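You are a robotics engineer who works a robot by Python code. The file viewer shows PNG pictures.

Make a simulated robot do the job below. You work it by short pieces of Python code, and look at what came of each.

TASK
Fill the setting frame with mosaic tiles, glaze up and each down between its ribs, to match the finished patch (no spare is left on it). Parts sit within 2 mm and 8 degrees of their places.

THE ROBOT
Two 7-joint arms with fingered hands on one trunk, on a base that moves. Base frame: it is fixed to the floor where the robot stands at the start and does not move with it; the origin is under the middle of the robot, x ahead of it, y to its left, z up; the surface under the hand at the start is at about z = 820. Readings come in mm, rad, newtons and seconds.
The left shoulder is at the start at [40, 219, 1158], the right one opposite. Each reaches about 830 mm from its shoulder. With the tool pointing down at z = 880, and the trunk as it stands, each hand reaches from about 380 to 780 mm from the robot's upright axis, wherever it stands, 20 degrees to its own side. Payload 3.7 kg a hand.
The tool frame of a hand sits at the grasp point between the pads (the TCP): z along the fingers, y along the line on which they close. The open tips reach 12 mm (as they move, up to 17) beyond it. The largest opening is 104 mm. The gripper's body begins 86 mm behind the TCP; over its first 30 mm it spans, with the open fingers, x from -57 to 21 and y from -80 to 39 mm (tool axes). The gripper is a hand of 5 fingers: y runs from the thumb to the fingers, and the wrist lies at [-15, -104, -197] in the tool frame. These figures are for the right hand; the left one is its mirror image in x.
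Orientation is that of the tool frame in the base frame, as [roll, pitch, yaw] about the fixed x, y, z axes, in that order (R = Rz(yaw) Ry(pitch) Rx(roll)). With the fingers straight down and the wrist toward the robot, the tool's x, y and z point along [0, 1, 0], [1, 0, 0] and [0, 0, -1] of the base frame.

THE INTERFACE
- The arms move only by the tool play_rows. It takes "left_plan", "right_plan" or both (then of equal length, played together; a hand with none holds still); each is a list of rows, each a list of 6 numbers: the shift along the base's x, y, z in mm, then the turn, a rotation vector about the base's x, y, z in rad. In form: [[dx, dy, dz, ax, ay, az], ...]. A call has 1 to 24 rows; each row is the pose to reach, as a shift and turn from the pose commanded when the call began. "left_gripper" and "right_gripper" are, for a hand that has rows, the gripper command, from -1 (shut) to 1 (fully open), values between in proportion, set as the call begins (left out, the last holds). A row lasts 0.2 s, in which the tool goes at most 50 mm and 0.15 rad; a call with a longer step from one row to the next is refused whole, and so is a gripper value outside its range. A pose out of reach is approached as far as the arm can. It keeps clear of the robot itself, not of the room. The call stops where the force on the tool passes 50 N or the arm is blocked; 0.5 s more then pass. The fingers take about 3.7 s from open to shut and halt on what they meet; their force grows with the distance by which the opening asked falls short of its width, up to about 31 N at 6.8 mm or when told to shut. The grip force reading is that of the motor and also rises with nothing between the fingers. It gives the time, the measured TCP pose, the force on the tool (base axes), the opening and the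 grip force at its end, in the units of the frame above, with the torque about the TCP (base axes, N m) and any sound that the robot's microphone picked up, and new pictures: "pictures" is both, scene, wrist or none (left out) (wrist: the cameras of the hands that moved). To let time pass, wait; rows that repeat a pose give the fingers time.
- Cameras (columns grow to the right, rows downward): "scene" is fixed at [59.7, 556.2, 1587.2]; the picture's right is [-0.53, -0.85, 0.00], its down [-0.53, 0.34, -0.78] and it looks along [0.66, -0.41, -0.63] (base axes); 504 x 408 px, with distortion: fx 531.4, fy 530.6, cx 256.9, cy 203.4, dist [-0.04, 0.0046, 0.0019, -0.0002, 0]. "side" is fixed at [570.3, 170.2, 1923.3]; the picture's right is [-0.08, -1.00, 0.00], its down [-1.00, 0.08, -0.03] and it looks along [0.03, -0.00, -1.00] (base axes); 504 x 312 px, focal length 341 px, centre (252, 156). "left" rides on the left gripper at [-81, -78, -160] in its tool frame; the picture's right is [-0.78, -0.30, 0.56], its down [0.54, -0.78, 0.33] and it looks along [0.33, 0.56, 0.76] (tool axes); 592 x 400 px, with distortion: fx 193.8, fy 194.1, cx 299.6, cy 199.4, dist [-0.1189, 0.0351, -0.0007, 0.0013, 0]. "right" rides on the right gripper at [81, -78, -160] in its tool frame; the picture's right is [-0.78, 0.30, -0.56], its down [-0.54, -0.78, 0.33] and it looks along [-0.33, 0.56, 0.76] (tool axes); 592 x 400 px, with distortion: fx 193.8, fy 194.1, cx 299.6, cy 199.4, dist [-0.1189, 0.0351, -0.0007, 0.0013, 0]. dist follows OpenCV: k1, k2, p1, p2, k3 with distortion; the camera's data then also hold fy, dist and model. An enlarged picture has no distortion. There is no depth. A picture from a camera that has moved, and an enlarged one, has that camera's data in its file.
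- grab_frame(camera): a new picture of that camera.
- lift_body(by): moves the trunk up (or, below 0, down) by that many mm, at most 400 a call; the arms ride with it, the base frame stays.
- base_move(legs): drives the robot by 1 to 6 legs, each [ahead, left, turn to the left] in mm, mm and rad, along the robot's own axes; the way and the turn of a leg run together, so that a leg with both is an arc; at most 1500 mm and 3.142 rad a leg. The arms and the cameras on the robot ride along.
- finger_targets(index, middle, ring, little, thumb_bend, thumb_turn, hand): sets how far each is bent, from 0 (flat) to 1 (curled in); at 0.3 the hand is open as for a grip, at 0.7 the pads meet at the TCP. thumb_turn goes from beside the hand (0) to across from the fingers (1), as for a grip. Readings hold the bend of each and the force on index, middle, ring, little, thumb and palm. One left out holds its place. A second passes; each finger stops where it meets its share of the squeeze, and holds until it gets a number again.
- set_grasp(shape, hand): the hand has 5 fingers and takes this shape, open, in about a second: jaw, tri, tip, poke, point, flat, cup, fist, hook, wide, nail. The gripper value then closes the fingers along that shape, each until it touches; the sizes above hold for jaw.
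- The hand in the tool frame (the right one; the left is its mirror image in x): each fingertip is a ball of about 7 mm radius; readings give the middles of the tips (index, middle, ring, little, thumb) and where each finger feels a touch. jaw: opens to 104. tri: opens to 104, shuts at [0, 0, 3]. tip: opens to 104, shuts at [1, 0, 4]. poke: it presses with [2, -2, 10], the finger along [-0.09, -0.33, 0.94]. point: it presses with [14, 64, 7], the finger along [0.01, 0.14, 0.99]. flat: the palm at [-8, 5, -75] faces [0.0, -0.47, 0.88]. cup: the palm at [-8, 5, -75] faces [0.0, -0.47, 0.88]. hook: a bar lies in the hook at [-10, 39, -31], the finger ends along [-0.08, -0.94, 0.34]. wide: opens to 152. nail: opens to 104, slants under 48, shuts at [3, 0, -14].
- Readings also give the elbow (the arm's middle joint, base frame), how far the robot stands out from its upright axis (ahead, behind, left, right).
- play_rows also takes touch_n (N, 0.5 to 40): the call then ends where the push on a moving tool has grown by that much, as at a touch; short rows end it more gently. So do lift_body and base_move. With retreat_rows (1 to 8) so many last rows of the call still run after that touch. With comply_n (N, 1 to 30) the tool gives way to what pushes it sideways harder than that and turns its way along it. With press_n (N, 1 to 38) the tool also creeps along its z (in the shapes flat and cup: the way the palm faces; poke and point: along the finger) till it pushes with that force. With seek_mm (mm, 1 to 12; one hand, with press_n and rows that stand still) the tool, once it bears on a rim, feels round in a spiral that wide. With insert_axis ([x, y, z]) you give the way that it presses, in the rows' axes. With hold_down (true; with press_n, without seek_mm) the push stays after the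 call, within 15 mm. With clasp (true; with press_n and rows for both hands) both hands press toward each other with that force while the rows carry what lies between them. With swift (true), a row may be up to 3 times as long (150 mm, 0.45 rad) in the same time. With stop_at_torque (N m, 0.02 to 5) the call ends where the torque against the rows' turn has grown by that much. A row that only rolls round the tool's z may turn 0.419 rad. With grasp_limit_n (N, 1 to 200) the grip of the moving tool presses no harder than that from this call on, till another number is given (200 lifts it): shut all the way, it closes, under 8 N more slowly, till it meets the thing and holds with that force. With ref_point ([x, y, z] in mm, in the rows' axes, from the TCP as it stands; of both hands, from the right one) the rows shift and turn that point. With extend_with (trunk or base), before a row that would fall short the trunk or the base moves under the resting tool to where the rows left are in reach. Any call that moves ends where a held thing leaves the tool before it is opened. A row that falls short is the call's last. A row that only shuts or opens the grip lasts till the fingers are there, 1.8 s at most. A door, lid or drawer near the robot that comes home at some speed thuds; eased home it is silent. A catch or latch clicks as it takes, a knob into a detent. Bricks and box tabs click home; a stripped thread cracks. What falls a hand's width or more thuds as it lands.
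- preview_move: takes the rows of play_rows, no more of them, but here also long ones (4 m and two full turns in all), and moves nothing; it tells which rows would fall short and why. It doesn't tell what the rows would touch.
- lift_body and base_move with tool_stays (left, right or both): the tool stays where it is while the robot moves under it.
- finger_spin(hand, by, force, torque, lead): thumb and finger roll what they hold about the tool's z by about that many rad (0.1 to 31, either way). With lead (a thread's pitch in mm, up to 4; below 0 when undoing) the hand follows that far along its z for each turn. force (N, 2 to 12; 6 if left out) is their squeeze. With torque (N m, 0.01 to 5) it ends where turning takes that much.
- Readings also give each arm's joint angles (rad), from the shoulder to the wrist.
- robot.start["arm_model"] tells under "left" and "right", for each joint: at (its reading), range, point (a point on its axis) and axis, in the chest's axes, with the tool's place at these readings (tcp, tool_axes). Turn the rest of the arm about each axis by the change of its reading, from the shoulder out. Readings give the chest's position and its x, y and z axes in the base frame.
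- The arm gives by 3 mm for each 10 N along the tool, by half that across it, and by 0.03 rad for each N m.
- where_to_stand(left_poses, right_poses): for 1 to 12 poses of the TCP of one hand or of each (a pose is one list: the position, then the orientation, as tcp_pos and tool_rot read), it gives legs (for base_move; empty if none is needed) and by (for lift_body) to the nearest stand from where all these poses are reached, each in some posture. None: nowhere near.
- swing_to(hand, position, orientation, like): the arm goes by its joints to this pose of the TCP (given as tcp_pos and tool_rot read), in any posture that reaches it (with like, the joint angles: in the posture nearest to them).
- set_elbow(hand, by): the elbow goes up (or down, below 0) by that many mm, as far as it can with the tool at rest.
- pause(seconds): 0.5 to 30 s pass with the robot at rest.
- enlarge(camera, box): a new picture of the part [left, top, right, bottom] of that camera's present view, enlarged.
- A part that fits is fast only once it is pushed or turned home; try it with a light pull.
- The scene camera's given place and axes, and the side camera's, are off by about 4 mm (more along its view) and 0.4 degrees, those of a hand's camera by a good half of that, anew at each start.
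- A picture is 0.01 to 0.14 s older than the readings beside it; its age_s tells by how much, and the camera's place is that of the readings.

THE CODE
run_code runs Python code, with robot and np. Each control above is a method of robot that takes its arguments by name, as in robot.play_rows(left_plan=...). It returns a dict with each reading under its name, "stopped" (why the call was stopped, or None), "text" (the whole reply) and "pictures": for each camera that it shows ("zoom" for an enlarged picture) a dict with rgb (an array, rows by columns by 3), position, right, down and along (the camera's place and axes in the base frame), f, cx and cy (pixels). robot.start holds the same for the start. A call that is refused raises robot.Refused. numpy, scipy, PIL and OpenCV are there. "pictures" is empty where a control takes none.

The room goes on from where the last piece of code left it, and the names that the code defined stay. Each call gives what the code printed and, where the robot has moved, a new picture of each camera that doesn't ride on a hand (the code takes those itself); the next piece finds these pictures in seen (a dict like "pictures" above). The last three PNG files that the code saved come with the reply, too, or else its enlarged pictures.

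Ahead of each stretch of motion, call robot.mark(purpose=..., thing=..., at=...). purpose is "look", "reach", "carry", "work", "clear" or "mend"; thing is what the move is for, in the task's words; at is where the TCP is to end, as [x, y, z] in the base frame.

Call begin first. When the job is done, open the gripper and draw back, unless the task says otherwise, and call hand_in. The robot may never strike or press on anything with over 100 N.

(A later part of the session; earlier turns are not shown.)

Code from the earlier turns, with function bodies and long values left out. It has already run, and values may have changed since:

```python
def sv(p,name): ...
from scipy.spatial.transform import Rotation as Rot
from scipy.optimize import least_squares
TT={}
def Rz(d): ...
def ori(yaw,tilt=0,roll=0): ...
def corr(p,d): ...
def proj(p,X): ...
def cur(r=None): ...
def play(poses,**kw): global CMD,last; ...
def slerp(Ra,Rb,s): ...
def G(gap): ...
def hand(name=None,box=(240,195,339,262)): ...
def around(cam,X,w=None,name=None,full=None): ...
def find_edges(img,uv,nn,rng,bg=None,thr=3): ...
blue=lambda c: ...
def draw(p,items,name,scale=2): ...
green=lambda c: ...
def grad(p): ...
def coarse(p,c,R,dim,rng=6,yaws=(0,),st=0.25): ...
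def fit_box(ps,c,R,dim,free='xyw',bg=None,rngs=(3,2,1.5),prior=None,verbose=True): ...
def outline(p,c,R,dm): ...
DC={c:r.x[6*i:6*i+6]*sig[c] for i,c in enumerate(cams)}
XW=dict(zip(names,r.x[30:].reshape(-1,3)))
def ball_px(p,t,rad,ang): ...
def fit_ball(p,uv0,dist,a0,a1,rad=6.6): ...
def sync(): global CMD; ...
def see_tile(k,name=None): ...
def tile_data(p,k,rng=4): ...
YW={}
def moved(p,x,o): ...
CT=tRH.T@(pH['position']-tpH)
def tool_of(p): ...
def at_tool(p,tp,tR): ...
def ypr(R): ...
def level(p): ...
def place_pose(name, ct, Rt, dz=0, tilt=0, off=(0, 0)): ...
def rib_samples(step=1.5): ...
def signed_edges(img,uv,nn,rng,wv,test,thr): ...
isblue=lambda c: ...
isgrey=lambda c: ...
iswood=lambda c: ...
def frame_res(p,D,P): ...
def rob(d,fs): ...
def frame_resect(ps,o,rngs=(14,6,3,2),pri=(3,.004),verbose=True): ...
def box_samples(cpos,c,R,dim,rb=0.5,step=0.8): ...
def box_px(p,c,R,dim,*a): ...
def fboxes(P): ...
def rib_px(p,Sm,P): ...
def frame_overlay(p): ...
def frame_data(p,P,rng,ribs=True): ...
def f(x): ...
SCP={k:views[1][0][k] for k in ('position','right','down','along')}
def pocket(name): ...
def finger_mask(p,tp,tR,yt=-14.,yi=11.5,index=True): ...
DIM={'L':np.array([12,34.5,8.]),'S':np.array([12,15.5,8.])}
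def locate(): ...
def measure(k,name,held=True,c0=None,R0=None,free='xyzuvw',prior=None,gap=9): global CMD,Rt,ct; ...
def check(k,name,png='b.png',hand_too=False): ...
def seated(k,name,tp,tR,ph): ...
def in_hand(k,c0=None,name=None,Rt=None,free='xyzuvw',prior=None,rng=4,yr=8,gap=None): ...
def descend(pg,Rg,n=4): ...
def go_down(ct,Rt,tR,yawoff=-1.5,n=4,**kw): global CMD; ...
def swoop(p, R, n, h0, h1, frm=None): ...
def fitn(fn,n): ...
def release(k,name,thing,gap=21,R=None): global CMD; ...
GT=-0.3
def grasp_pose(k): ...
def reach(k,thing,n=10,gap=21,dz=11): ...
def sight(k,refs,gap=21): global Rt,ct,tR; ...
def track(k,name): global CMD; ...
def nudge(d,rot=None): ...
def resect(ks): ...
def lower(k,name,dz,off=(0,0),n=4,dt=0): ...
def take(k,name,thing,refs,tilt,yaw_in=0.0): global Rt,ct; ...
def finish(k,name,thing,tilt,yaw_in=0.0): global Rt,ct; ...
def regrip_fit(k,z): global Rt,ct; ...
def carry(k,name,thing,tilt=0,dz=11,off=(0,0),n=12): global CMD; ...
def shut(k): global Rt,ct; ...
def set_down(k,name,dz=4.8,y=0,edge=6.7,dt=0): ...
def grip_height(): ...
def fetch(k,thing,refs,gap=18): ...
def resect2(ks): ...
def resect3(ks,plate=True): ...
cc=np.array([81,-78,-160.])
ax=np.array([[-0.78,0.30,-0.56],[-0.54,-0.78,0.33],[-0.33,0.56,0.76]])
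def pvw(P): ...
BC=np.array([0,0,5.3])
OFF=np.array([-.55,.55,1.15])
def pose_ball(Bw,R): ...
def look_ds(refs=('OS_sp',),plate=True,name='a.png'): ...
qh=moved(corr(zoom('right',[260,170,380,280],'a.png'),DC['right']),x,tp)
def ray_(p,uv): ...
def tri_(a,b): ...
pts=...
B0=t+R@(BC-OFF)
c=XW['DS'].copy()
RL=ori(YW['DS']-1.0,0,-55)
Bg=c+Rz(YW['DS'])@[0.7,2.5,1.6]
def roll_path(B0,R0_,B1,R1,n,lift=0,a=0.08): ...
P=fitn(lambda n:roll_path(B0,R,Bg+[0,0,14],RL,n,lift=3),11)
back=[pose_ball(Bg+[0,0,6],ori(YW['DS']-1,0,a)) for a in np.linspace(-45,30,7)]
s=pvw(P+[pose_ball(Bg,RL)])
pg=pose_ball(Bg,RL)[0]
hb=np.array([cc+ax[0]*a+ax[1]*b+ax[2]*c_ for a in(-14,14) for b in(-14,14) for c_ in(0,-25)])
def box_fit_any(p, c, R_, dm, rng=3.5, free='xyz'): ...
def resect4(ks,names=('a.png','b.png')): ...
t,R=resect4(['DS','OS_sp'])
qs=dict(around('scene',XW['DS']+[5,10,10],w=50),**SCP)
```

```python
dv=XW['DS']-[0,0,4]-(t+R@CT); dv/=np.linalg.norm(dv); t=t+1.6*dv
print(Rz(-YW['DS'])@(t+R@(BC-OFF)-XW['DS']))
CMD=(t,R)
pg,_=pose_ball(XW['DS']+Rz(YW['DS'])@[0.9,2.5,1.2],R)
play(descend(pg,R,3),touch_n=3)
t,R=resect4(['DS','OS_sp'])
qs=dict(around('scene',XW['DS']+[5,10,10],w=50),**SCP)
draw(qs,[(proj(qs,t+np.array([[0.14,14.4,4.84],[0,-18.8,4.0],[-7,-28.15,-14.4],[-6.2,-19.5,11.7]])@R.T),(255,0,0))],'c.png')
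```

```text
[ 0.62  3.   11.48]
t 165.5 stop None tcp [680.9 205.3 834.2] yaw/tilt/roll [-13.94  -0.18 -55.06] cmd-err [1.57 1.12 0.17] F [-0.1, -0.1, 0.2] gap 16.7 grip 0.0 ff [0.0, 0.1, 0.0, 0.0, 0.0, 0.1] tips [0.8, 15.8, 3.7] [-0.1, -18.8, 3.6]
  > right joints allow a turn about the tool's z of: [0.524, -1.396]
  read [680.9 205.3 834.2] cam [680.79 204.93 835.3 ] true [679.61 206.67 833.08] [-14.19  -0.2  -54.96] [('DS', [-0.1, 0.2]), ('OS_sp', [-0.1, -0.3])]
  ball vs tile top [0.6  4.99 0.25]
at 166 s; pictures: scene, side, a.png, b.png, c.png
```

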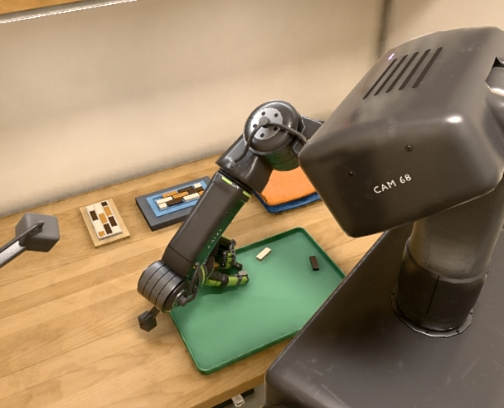

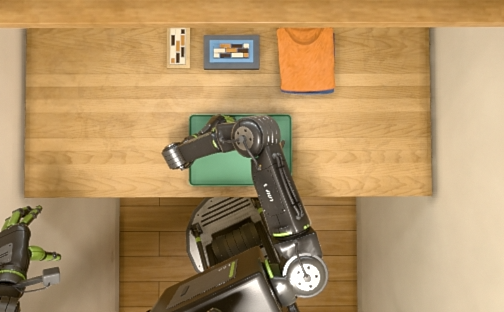

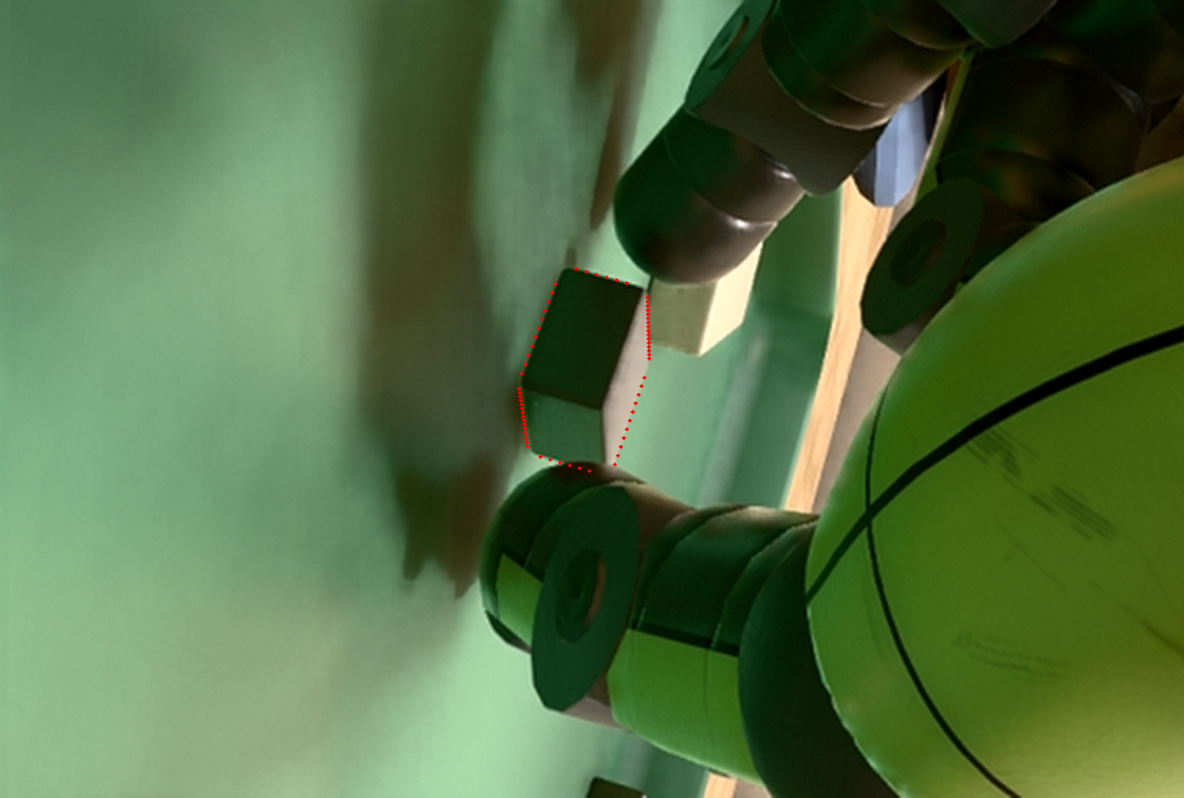

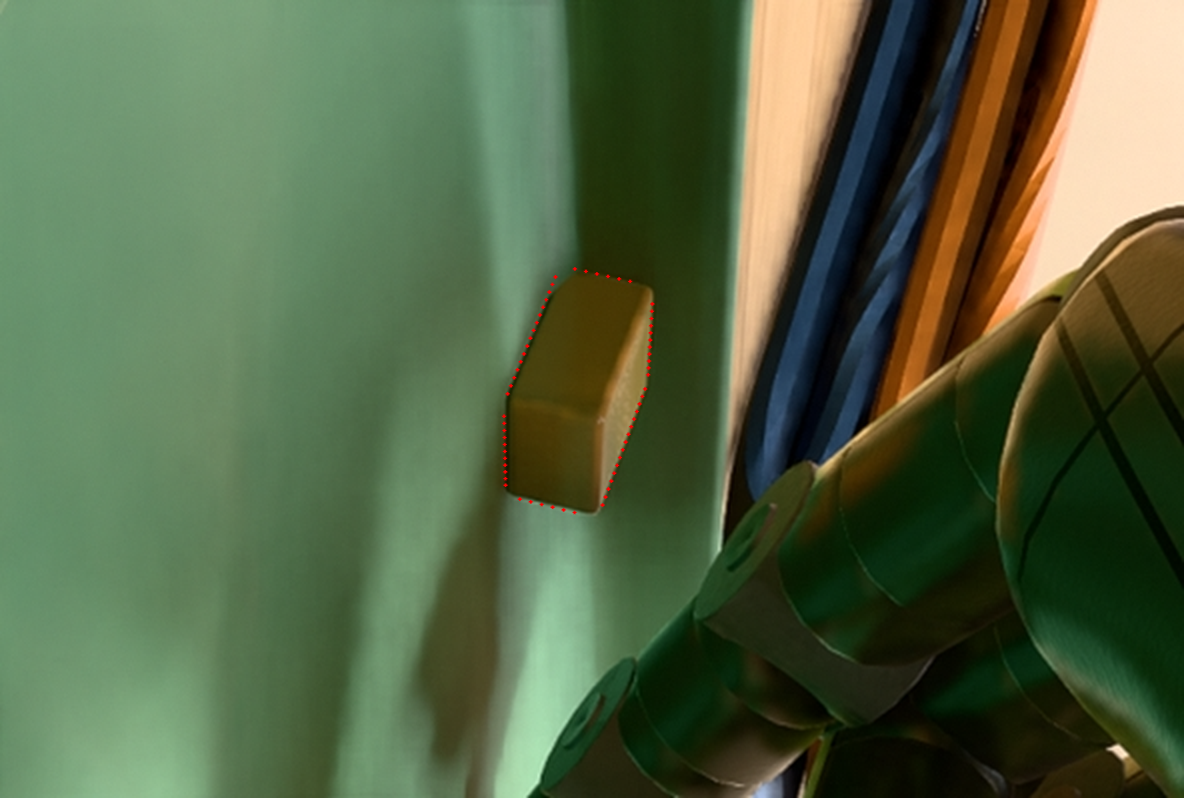

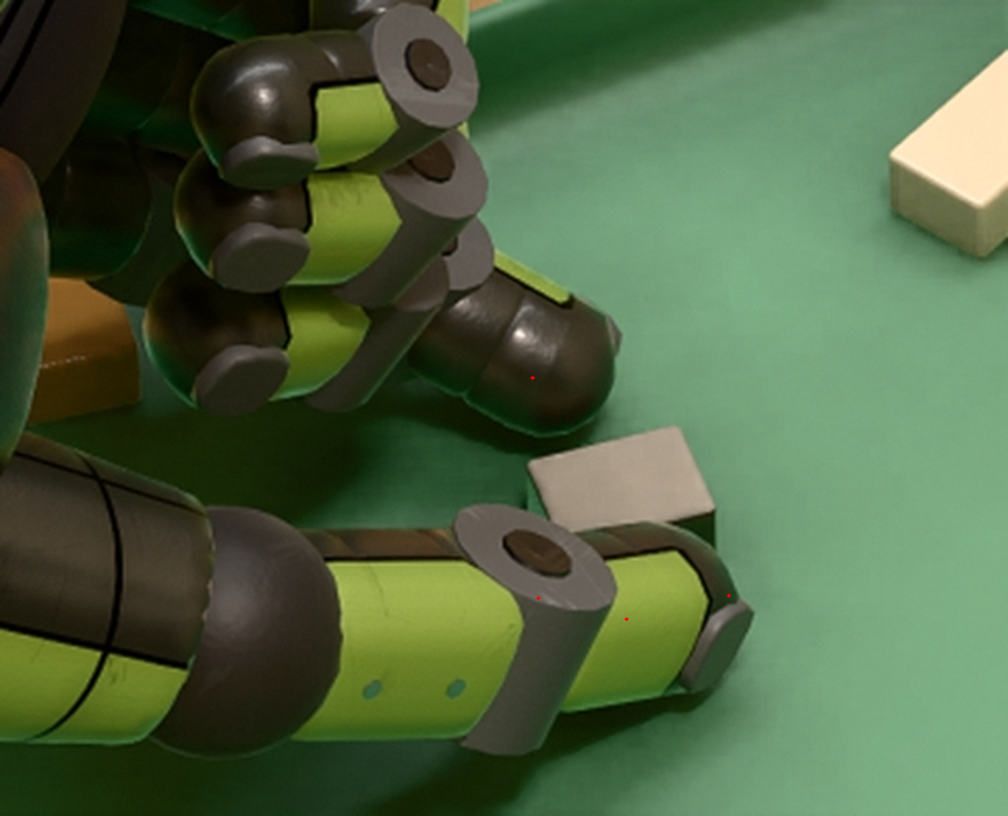

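```python
t=t+1.5*dv; CMD=(t,R)
play([CMD],right_gripper=-1,grasp_limit_n=3)
hand('a.png')
qs=dict(around('scene',XW['DS']+[5,10,10],w=50,name='c.png'),**SCP)
B0=t+R@(BC-OFF)
for y2,b in ((YW['DS']-1,24),(0,26),(0,30),(5,32)):
    B1=np.array([668,212,836.]); R1=ori(y2,0,b)
    print(y2,b,pvw(fitn(lambda n:roll_path(B0,R,B1,R1,n,lift=4),11)+[pose_ball(B1-[0,0,3],R1)]))
```

```text
t 166.6 stop None tcp [681.  205.2 834.5] yaw/tilt/roll [-13.89  -0.22 -54.83] cmd-err [ 1.16 -0.03  1.73] F [-0.6, 0.5, 0.2] gap 6.1 grip 2.6 ff [3.1, 0.0, 0.0, 0.1, 3.0, 0.1] tips [0.8, 10.6, 3.7] [0.1, -11.8, 3.3]
  > right_mean force: [0.35, -0.04, 0.19]
  > right_touch: [[0.1, 6.0, 5.0], -, -, -, [0.9, -6.5, 4.2]]
  > right joints allow a turn about the tool's z of: [0.524, -1.396]
-14.3 24 every row is in reach
0 26 every row is in reach
0 30 every row is in reach
5 32 every row is in reach
at 167 s; pictures: scene, side, a.png, c.png
```

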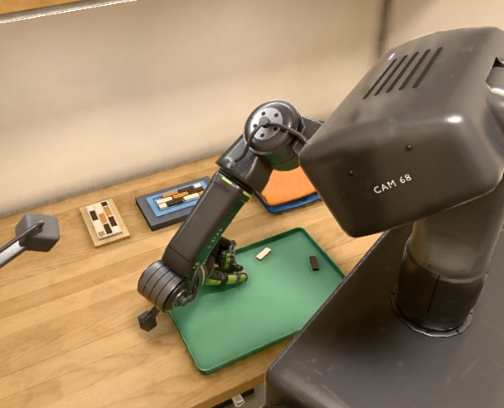

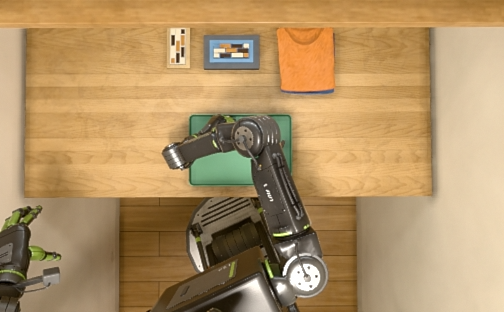

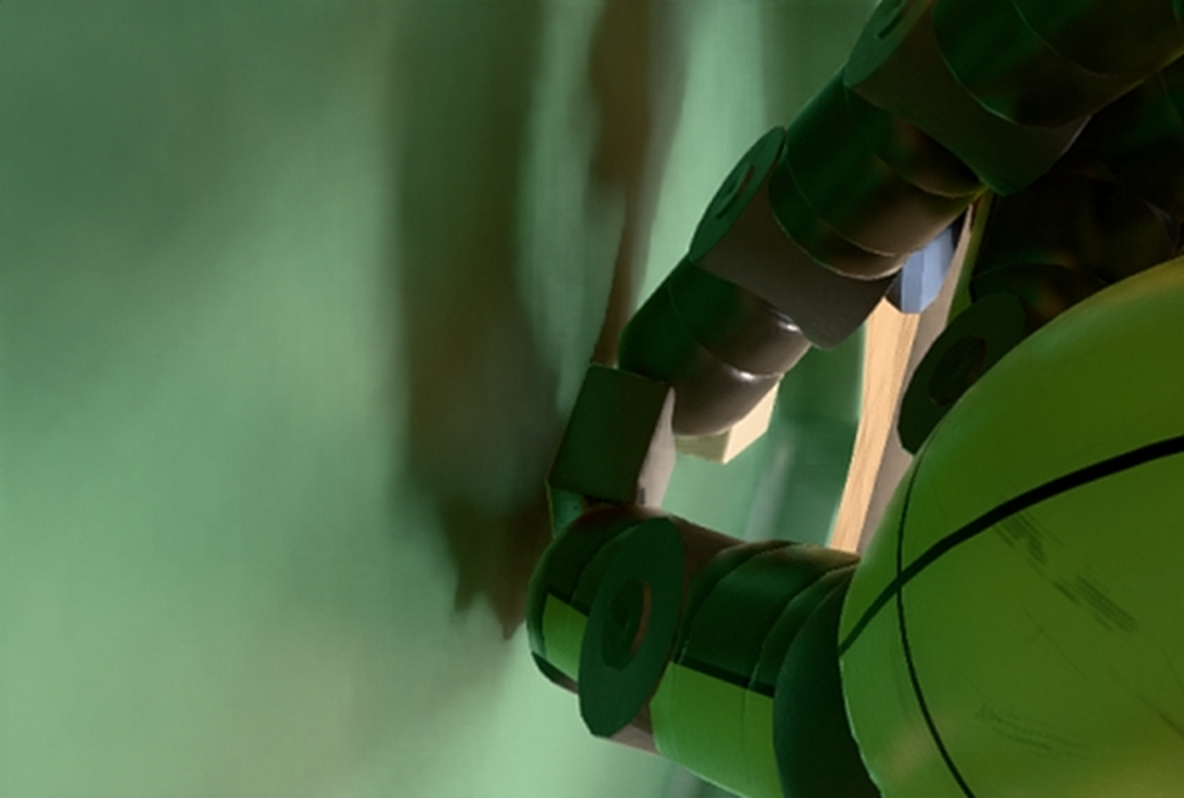

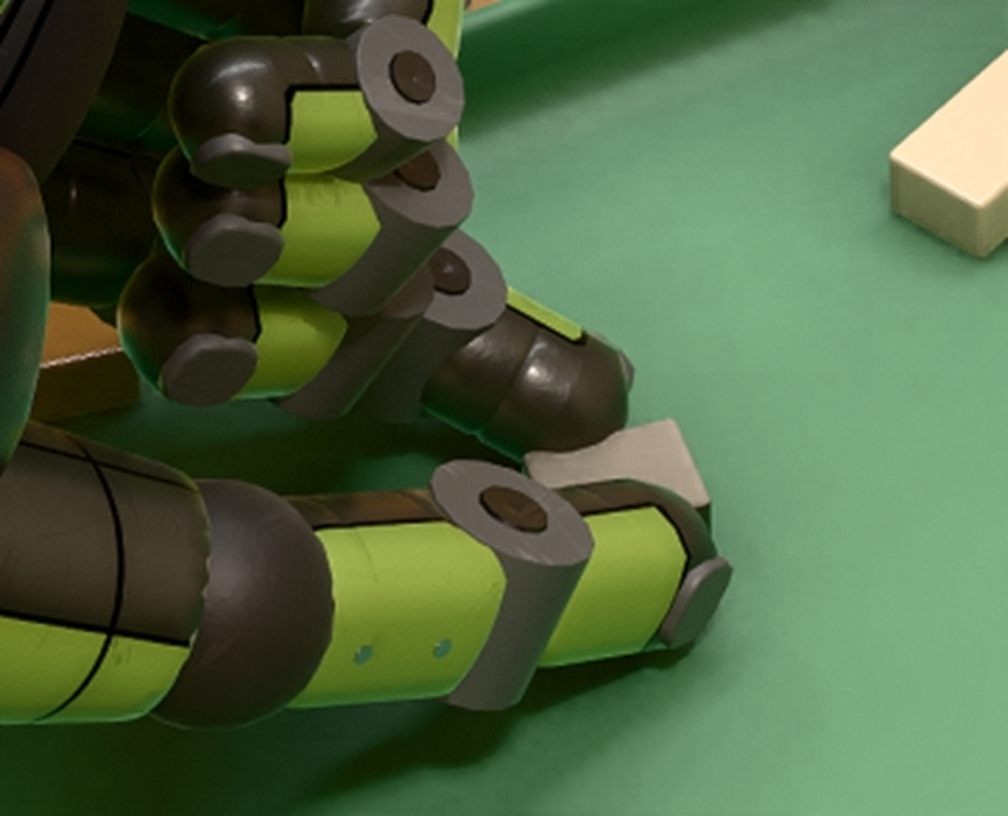

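```python
ctile=R.T@(XW['DS']+[0.8,0,-4]-t); Rtile=R.T@Rz(YW['DS']); print(ctile)
B1=np.array([668,214,837.]); R1=ori(2,0,31)
P=fitn(lambda n:roll_path(B0,R,B1,R1,n,lift=3.5),11); s=pvw(P+[pose_ball(B1-[0,0,4],R1)]); print(len(P),s)
if 'every row' in s:
    robot.mark(purpose='mend',thing='dark short mosaic tile',at=[float(v) for v in pose_ball(B1-[0,0,3.5],R1)[0]])
    r=play(P)
    x,tp,full=resect3(['OS_sp']); q=moved(corr(hand(),DC['right']),x,tp); t,R=tool_of(q)
    qs=dict(around('scene',B1,w=40),**SCP)
    c=t+R@ctile; R_=R@Rtile
    draw(q,[(outline(q,c,R_,DIM['S']),(255,0,0))],'a.png'); draw(qs,[(outline(qs,c,R_,DIM['S']),(255,0,0))],'c.png')
    cor=np.array([c+R_@(DIM['S']/2*[a,b,d]) for a in(-1,1) for b in(-1,1) for d in(-1,1)]); print('ball',t+R@(BC-OFF),'tile',c,cor[:,2])
```

```text
[ 1.78 -0.89  9.23]
15 every row is in reach
t 170.4 stop None tcp [667.9 209.5 842.8] yaw/tilt/roll [ 2.17 -0.03 31.28] cmd-err [-0.74 -1.91  2.53] F [0.8, 0.7, 0.1] gap 6.1 grip 2.6 ff [3.2, 0.0, 0.0, 0.1, 2.9, 0.1] tips [0.8, 10.6, 3.7] [0.1, -11.8, 3.3]
  > right_touch: [[0.7, 6.3, 4.6], -, -, -, [2.0, -5.7, 3.9]]
  > right joints allow a turn about the tool's z of: [5.236, -0.698]
  frame resect [-2.23 -1.7   1.64] [-0.07 -0.17 -0.01] [[95, 186, 90]] mad 0.07
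  read [667.9 209.5 842.8] cam [668.97 210.44 842.37] true [667.24 208.84 844.07] [('pl', [-0.2, 0.1]), ('pl', [0.3, 0.0]), ('pl', [-0.1, -0.2]), ('pl', [0.4, -0.3]), ('OS_sp', [-0.1, 0.3])]
ball [666.58 211.45 840.81] tile [666.1  215.13 837.11] [829.04 829.57 844.51 845.03 829.19 829.71 844.65 845.18]
at 170 s; pictures: scene, side, a.png, c.png
```

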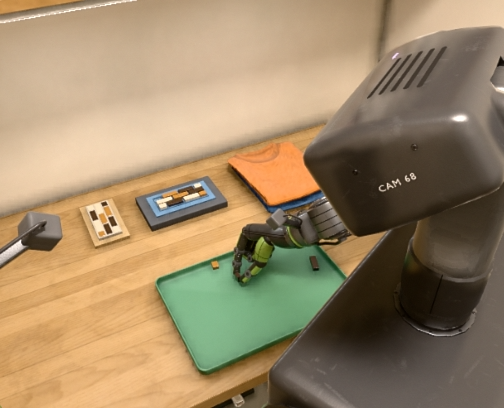

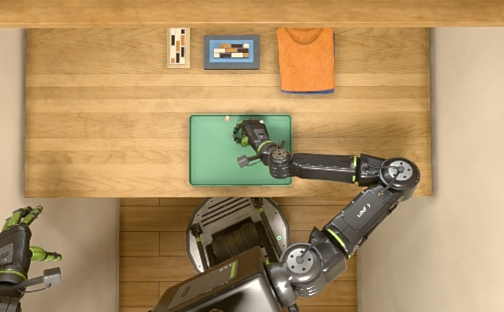

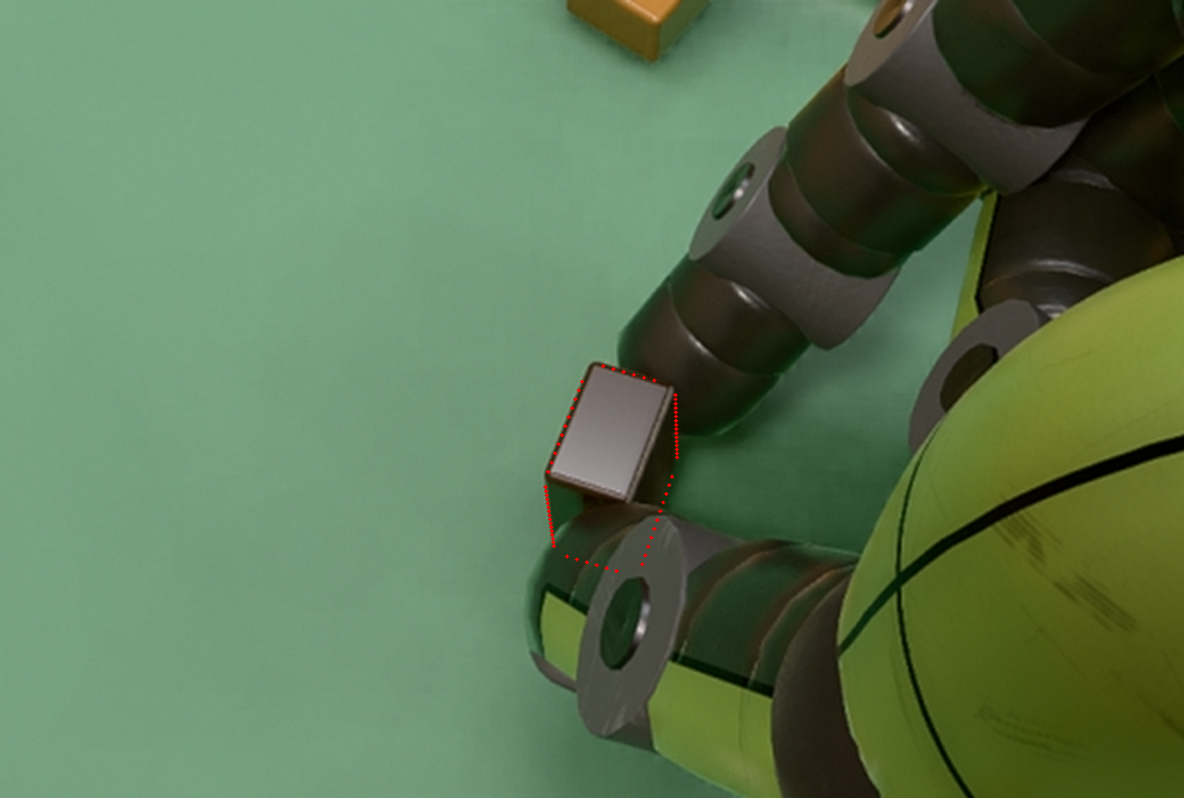

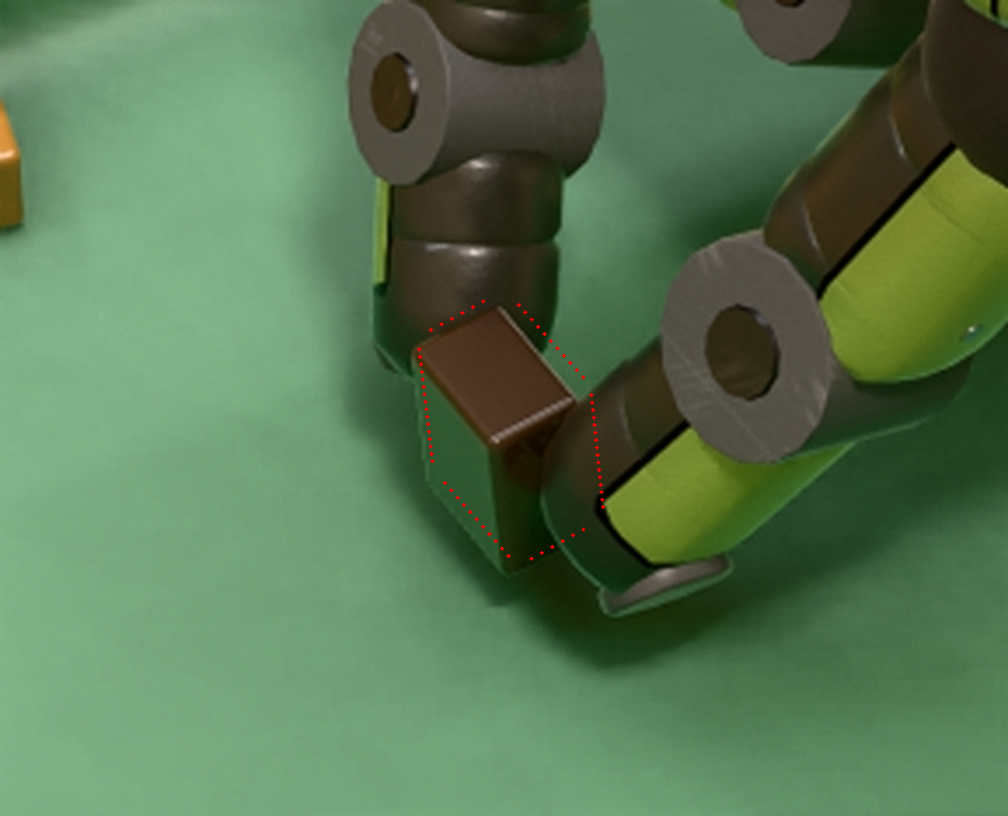

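```python
CMD=(t,R)
r=play(descend(t-[0,0,6.6],R,3),touch_n=2.5)
x,tp,full=resect3(['OS_sp']); q=moved(corr(hand(),DC['right']),x,tp); t,R=tool_of(q); CMD=(t,R)
c=t+R@ctile; R_=R@Rtile
cor=np.array([c+R_@(DIM['S']/2*[a,b,d]) for a in(-1,1) for b in(-1,1) for d in(-1,1)]); print('ball',t+R@(BC-OFF),'tile',c,cor[:,2].min())
if cor[:,2].min()<824.2:
    play([CMD],right_gripper=G(19))
    x,tp,full=resect3(['OS_sp']); q=moved(corr(hand(),DC['right']),x,tp); t,R=tool_of(q); CMD=(t,R)
qs=dict(around('scene',B1,w=40),**SCP)
ST=np.array([12,8,15.5]); c=np.r_[c[:2],829.75]; R_=Rz(2.5)
draw(q,[(outline(q,c,R_,ST),(255,0,0))],'a.png'); draw(qs,[(outline(qs,c,R_,ST),(255,0,0))],'c.png')
```

```text
t 172.1 stop None tcp [666.2 212.1 837.1] yaw/tilt/roll [ 2.18  0.08 31.28] cmd-err [-1.04  3.26 -0.37] F [-0.7, -0.6, -0.1] gap 6.2 grip 3.2 ff [3.1, 0.1, 0.0, 0.0, 3.1, 0.0] tips [0.8, 10.6, 3.7] [0.1, -11.8, 3.3]
  > right_touch: [[0.8, 6.1, 3.7], -, -, -, [1.7, -5.8, 4.1]]
  > right joints allow a turn about the tool's z of: [5.236, -0.698]
  frame resect [-3.25 -1.12  0.34] [-0.06 -0.07 -0.03] [[94, 186, 90]] mad 0.08
  read [666.2 212.1 837.1] cam [669.09 212.31 837.79] true [666.13 211.18 837.99] [('pl', [-0.1, -0.0]), ('pl', [0.2, -0.1]), ('pl', [-0.0, -0.1]), ('pl', [0.3, -0.2]), ('OS_sp', [-0.2, 0.4])]
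ball [665.48 213.78 834.73] tile [665.   217.47 831.03] 822.9678964923731
t 173.4 stop None tcp [667.2 211.1 836.6] yaw/tilt/roll [ 2.18  0.08 31.28] cmd-err [ 1.07 -0.08 -1.39] F [-0.5, -0.3, -0.2] gap 21.1 grip 0.0 ff [0.3, 0.0, 0.1, 0.0, 0.0, 0.0] tips [0.7, 17.3, 4.3] [-0.1, -20.0, 3.0]
  > right_mean force: [0.09, -0.1, 0.48]
  > right joints allow a turn about the tool's z of: [5.236, -0.698]
  frame resect [-2.04 -0.77  0.18] [-0.09 -0.16 -0.04] [[94, 186, 88]] mad 0.08
  read [667.2 211.1 836.6] cam [668.08 211.44 837.3 ] true [665.99 210.6  837.86] [('pl', [0.0, 0.1]), ('pl', [0.1, -0.1]), ('pl', [0.1, -0.1]), ('pl', [0.2, -0.4]), ('OS_sp', [-0.2, 0.4])]
at 173 s; pictures: scene, side, a.png, c.png
```

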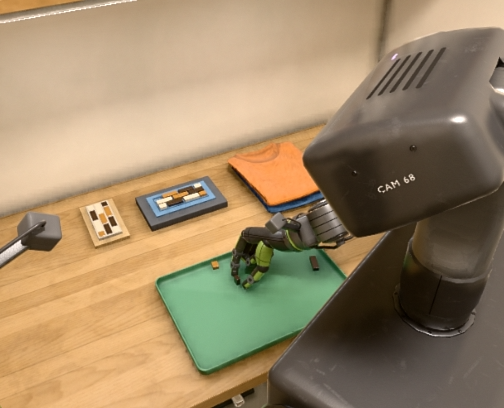

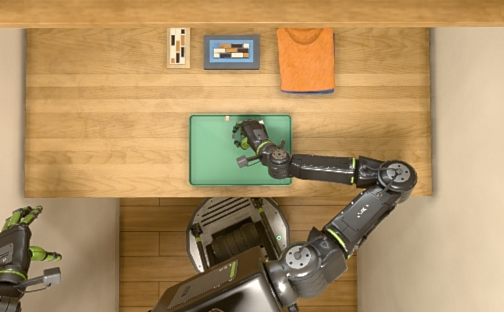

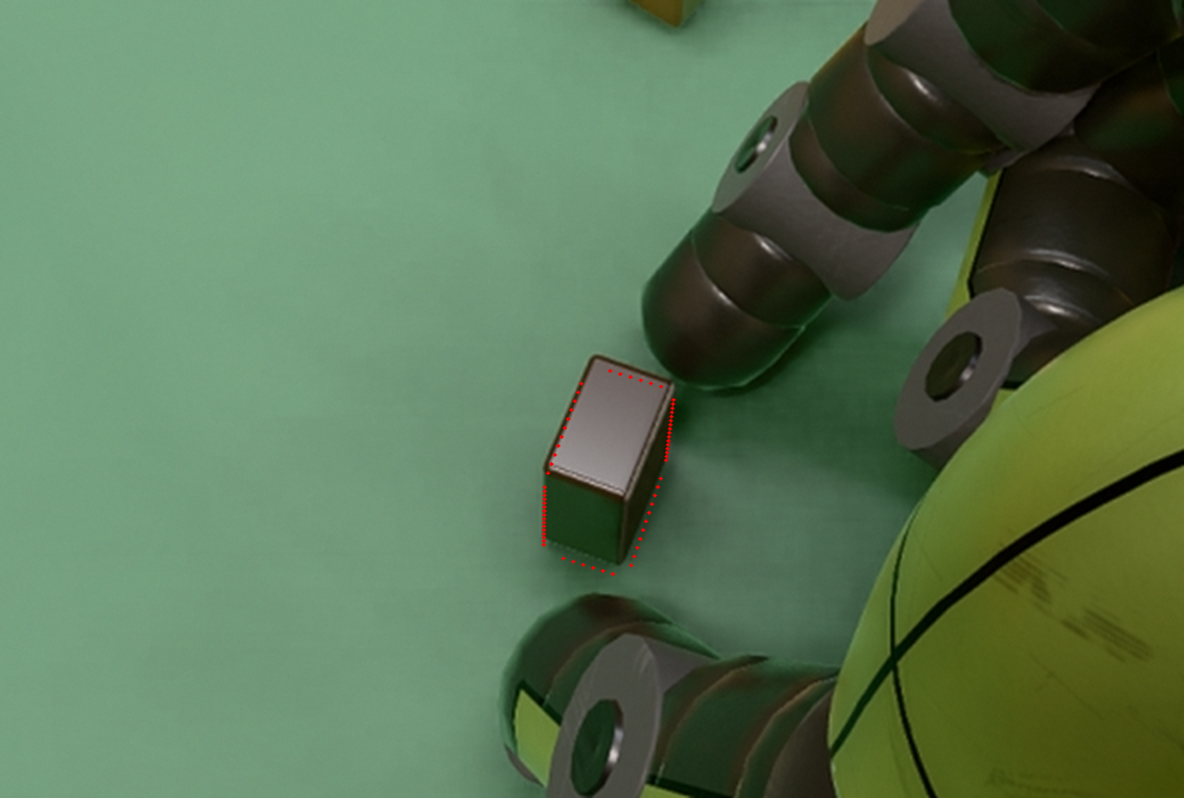

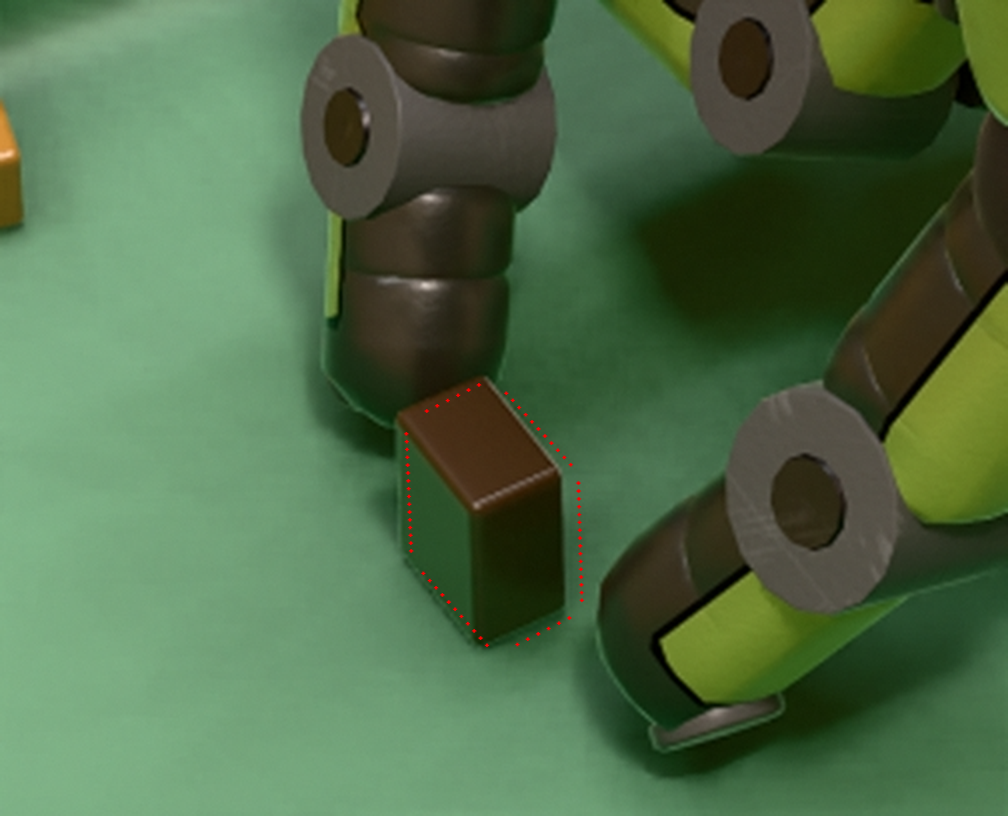

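```python
c,R_=coarse(q,c,R_,ST,2.5,yaws=np.arange(-4,5.)); cS,RS,_,_=fit_box([q],c,R_,ST,'xyw'); yS=Rot.from_matrix(RS).as_euler('ZYX',degrees=True)[0]
IB=np.array([0.14,14.8,4.84])
R2=ori(yS-1.5,GT,0)
def at_index(u,h,Rr): return np.r_[cS[:2],822]+RS@[-1.0,-3.7-u,h]-Rr@IB   # u: to the right of the tile's pivot edge
B0=t+R@(BC-OFF); pe=at_index(-21.5,16,R2); B1=pe+R2@(BC-OFF)
way=[(B0+[1.5,-0.5,6],.0),(B0+[1.5,1,15],.12),(B0+[-1,7,19],.34),(B0*.35+B1*.65+[3,0,16],.58),(B1+[2,0,10],.8),(B1+[0,0,3],.95),(B1,1)]
P=[pose_ball(b,slerp(R,R2,s)) for b,s in way]; s=pvw(P); print(s,B0,B1)
if 'every row' in s:
    robot.mark(purpose='mend',thing='dark short mosaic tile',at=[float(v) for v in at_index(0,21,R2)])
    play(P)
    x,tp,full=resect3(['OS_sp']); q=moved(corr(hand('a.png'),DC['right']),x,tp); t,R=tool_of(q); CMD=(t,R)
    print('index vs tile',RS.T@(t+R@IB-np.r_[cS[:2],822]))
    qs=around('scene',cS,w=50,name='c.png')
```

```text
fit c [666.04 217.84 829.75] ypr [0.66 0.   0.  ] dim [12.   8.  15.5] n [98] mad 0.18
every row is in reach [665.33 213.21 834.61] [649.49 236.27 838.61]
t 175.8 stop None tcp [652.2 236.  842.2] yaw/tilt/roll [-0.5  -0.55 -0.11] cmd-err [ 2.19  0.29 -0.56] F [-0.6, -0.6, 0.4] gap 17.5 grip 0.0 ff [0.0, 0.0, 0.0, 0.0, 0.0, 0.1] tips [0.7, 17.3, 4.3] [-0.3, -16.7, 3.4]
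  > right joints allow a turn about the tool's z of: [4.887, -1.222]
  frame resect [-2.23  2.08  0.74] [-0.12 -0.11  0.03] [[57, 157, 0]] mad 0.08
  read [652.2 236.  842.2] cam [652.54 234.47 842.05] true [650.9  236.06 842.81] [('pl', [-0.5, -0.2]), ('pl', [0.2, 0.0]), ('pl', [-0.2, -0.3]), ('pl', [0.4, -0.1]), ('OS_sp', [-0.0, 0.3])]
index vs tile [-0.08 18.2  16.1 ]
at 176 s; pictures: scene, side, a.png, c.png
```

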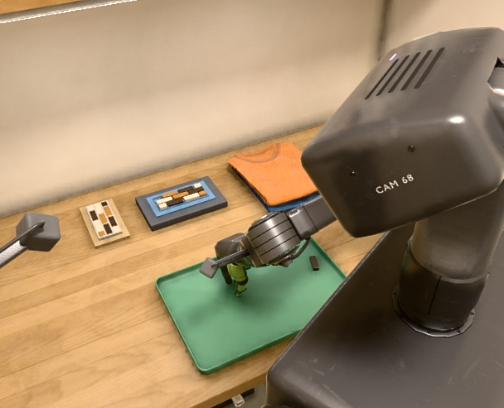

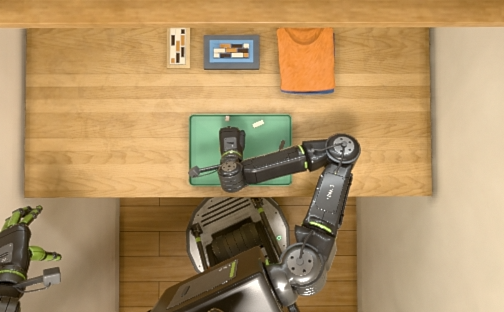

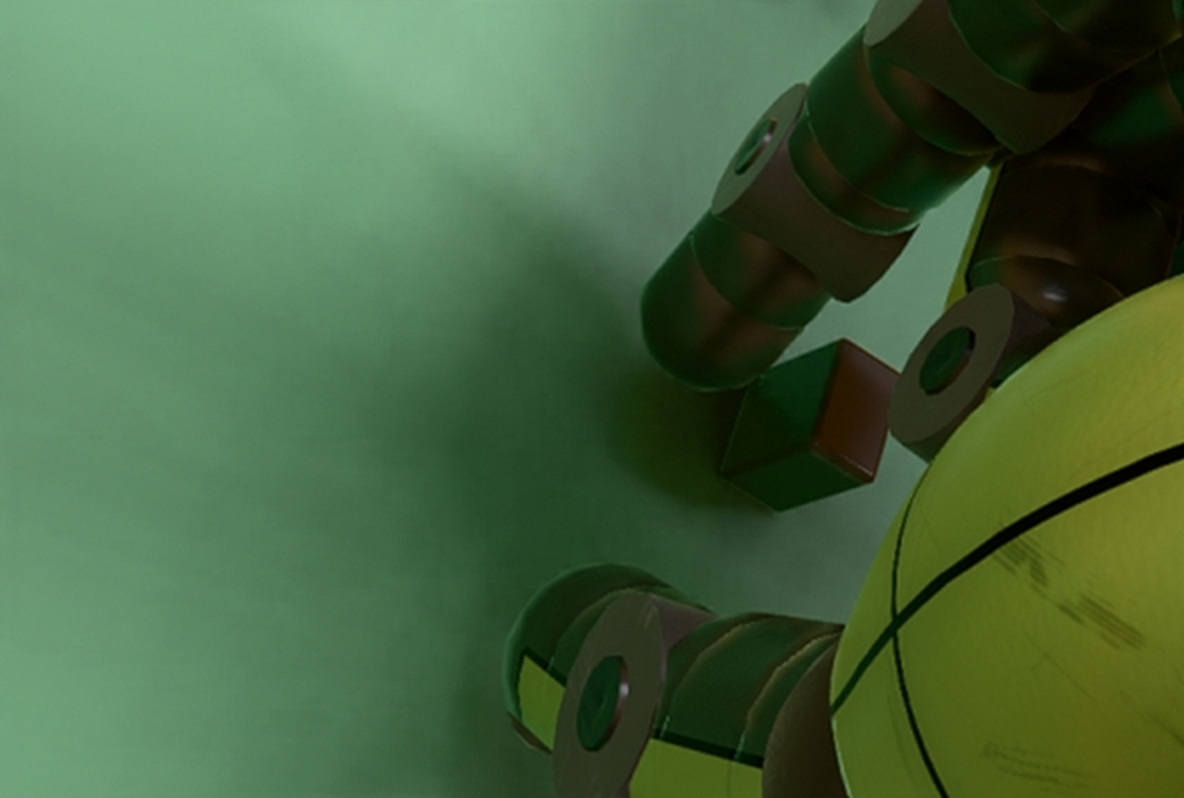

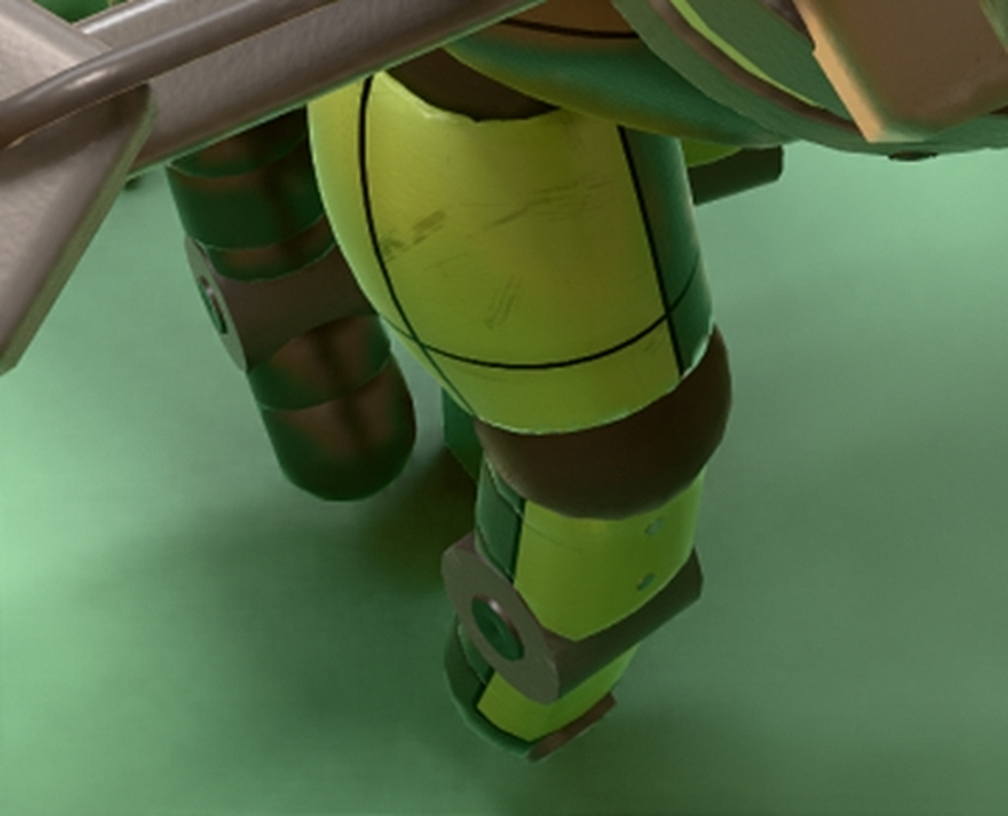

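```python
cE=np.r_[cS[:2],830]+RS@[0,-11.7,0]
ph=pose_ball(cE+[0.6,0,18],R2)[0]
P=[(at_index(u,h,R2),R2) for u,h in ((-18.5,16),(-15,16.2),(-11.5,17.3),(-8,18.4),(-4,19.7),(0.5,21.5))]
P+=[(P[-1][0]*.65+ph*.35+[-1.5,0,2.5],R2),(P[-1][0]*.2+ph*.8+[0,0,1],R2),(ph,R2)]
play(P)
x,tp,full=resect3(['OS_sp']); q=moved(corr(hand('a.png'),DC['right']),x,tp); t,R=tool_of(q); CMD=(t,R)
qs=dict(around('scene',cE,w=50,name='c.png'),**SCP)
```

```text
t 178.0 stop None tcp [669.2 204.2 853.3] yaw/tilt/roll [-0.5  -0.44 -0.11] cmd-err [ 1.9  -1.39  1.15] F [0.7, -0.3, -0.2] gap 17.5 grip 0.0 ff [0.0, 0.0, 0.0, 0.0, 0.0, 0.1] tips [0.7, 17.3, 4.3] [-0.3, -16.7, 3.4]
  > right joints allow a turn about the tool's z of: [4.887, -1.047]
  frame resect [-3.41 -0.22 -0.01] [-0.13 -0.1  -0.05] [[93, 174, 0]] mad 0.07
  read [669.2 204.2 853.3] cam [670.94 205.67 853.6 ] true [668.01 204.99 853.6 ] [('pl', [-0.4, -0.1]), ('pl', [0.2, 0.1]), ('pl', [-0.1, -0.1]), ('pl', [0.5, -0.1]), ('OS_sp', [-0.1, 0.3])]
at 178 s; pictures: scene, side, a.png, c.png
```

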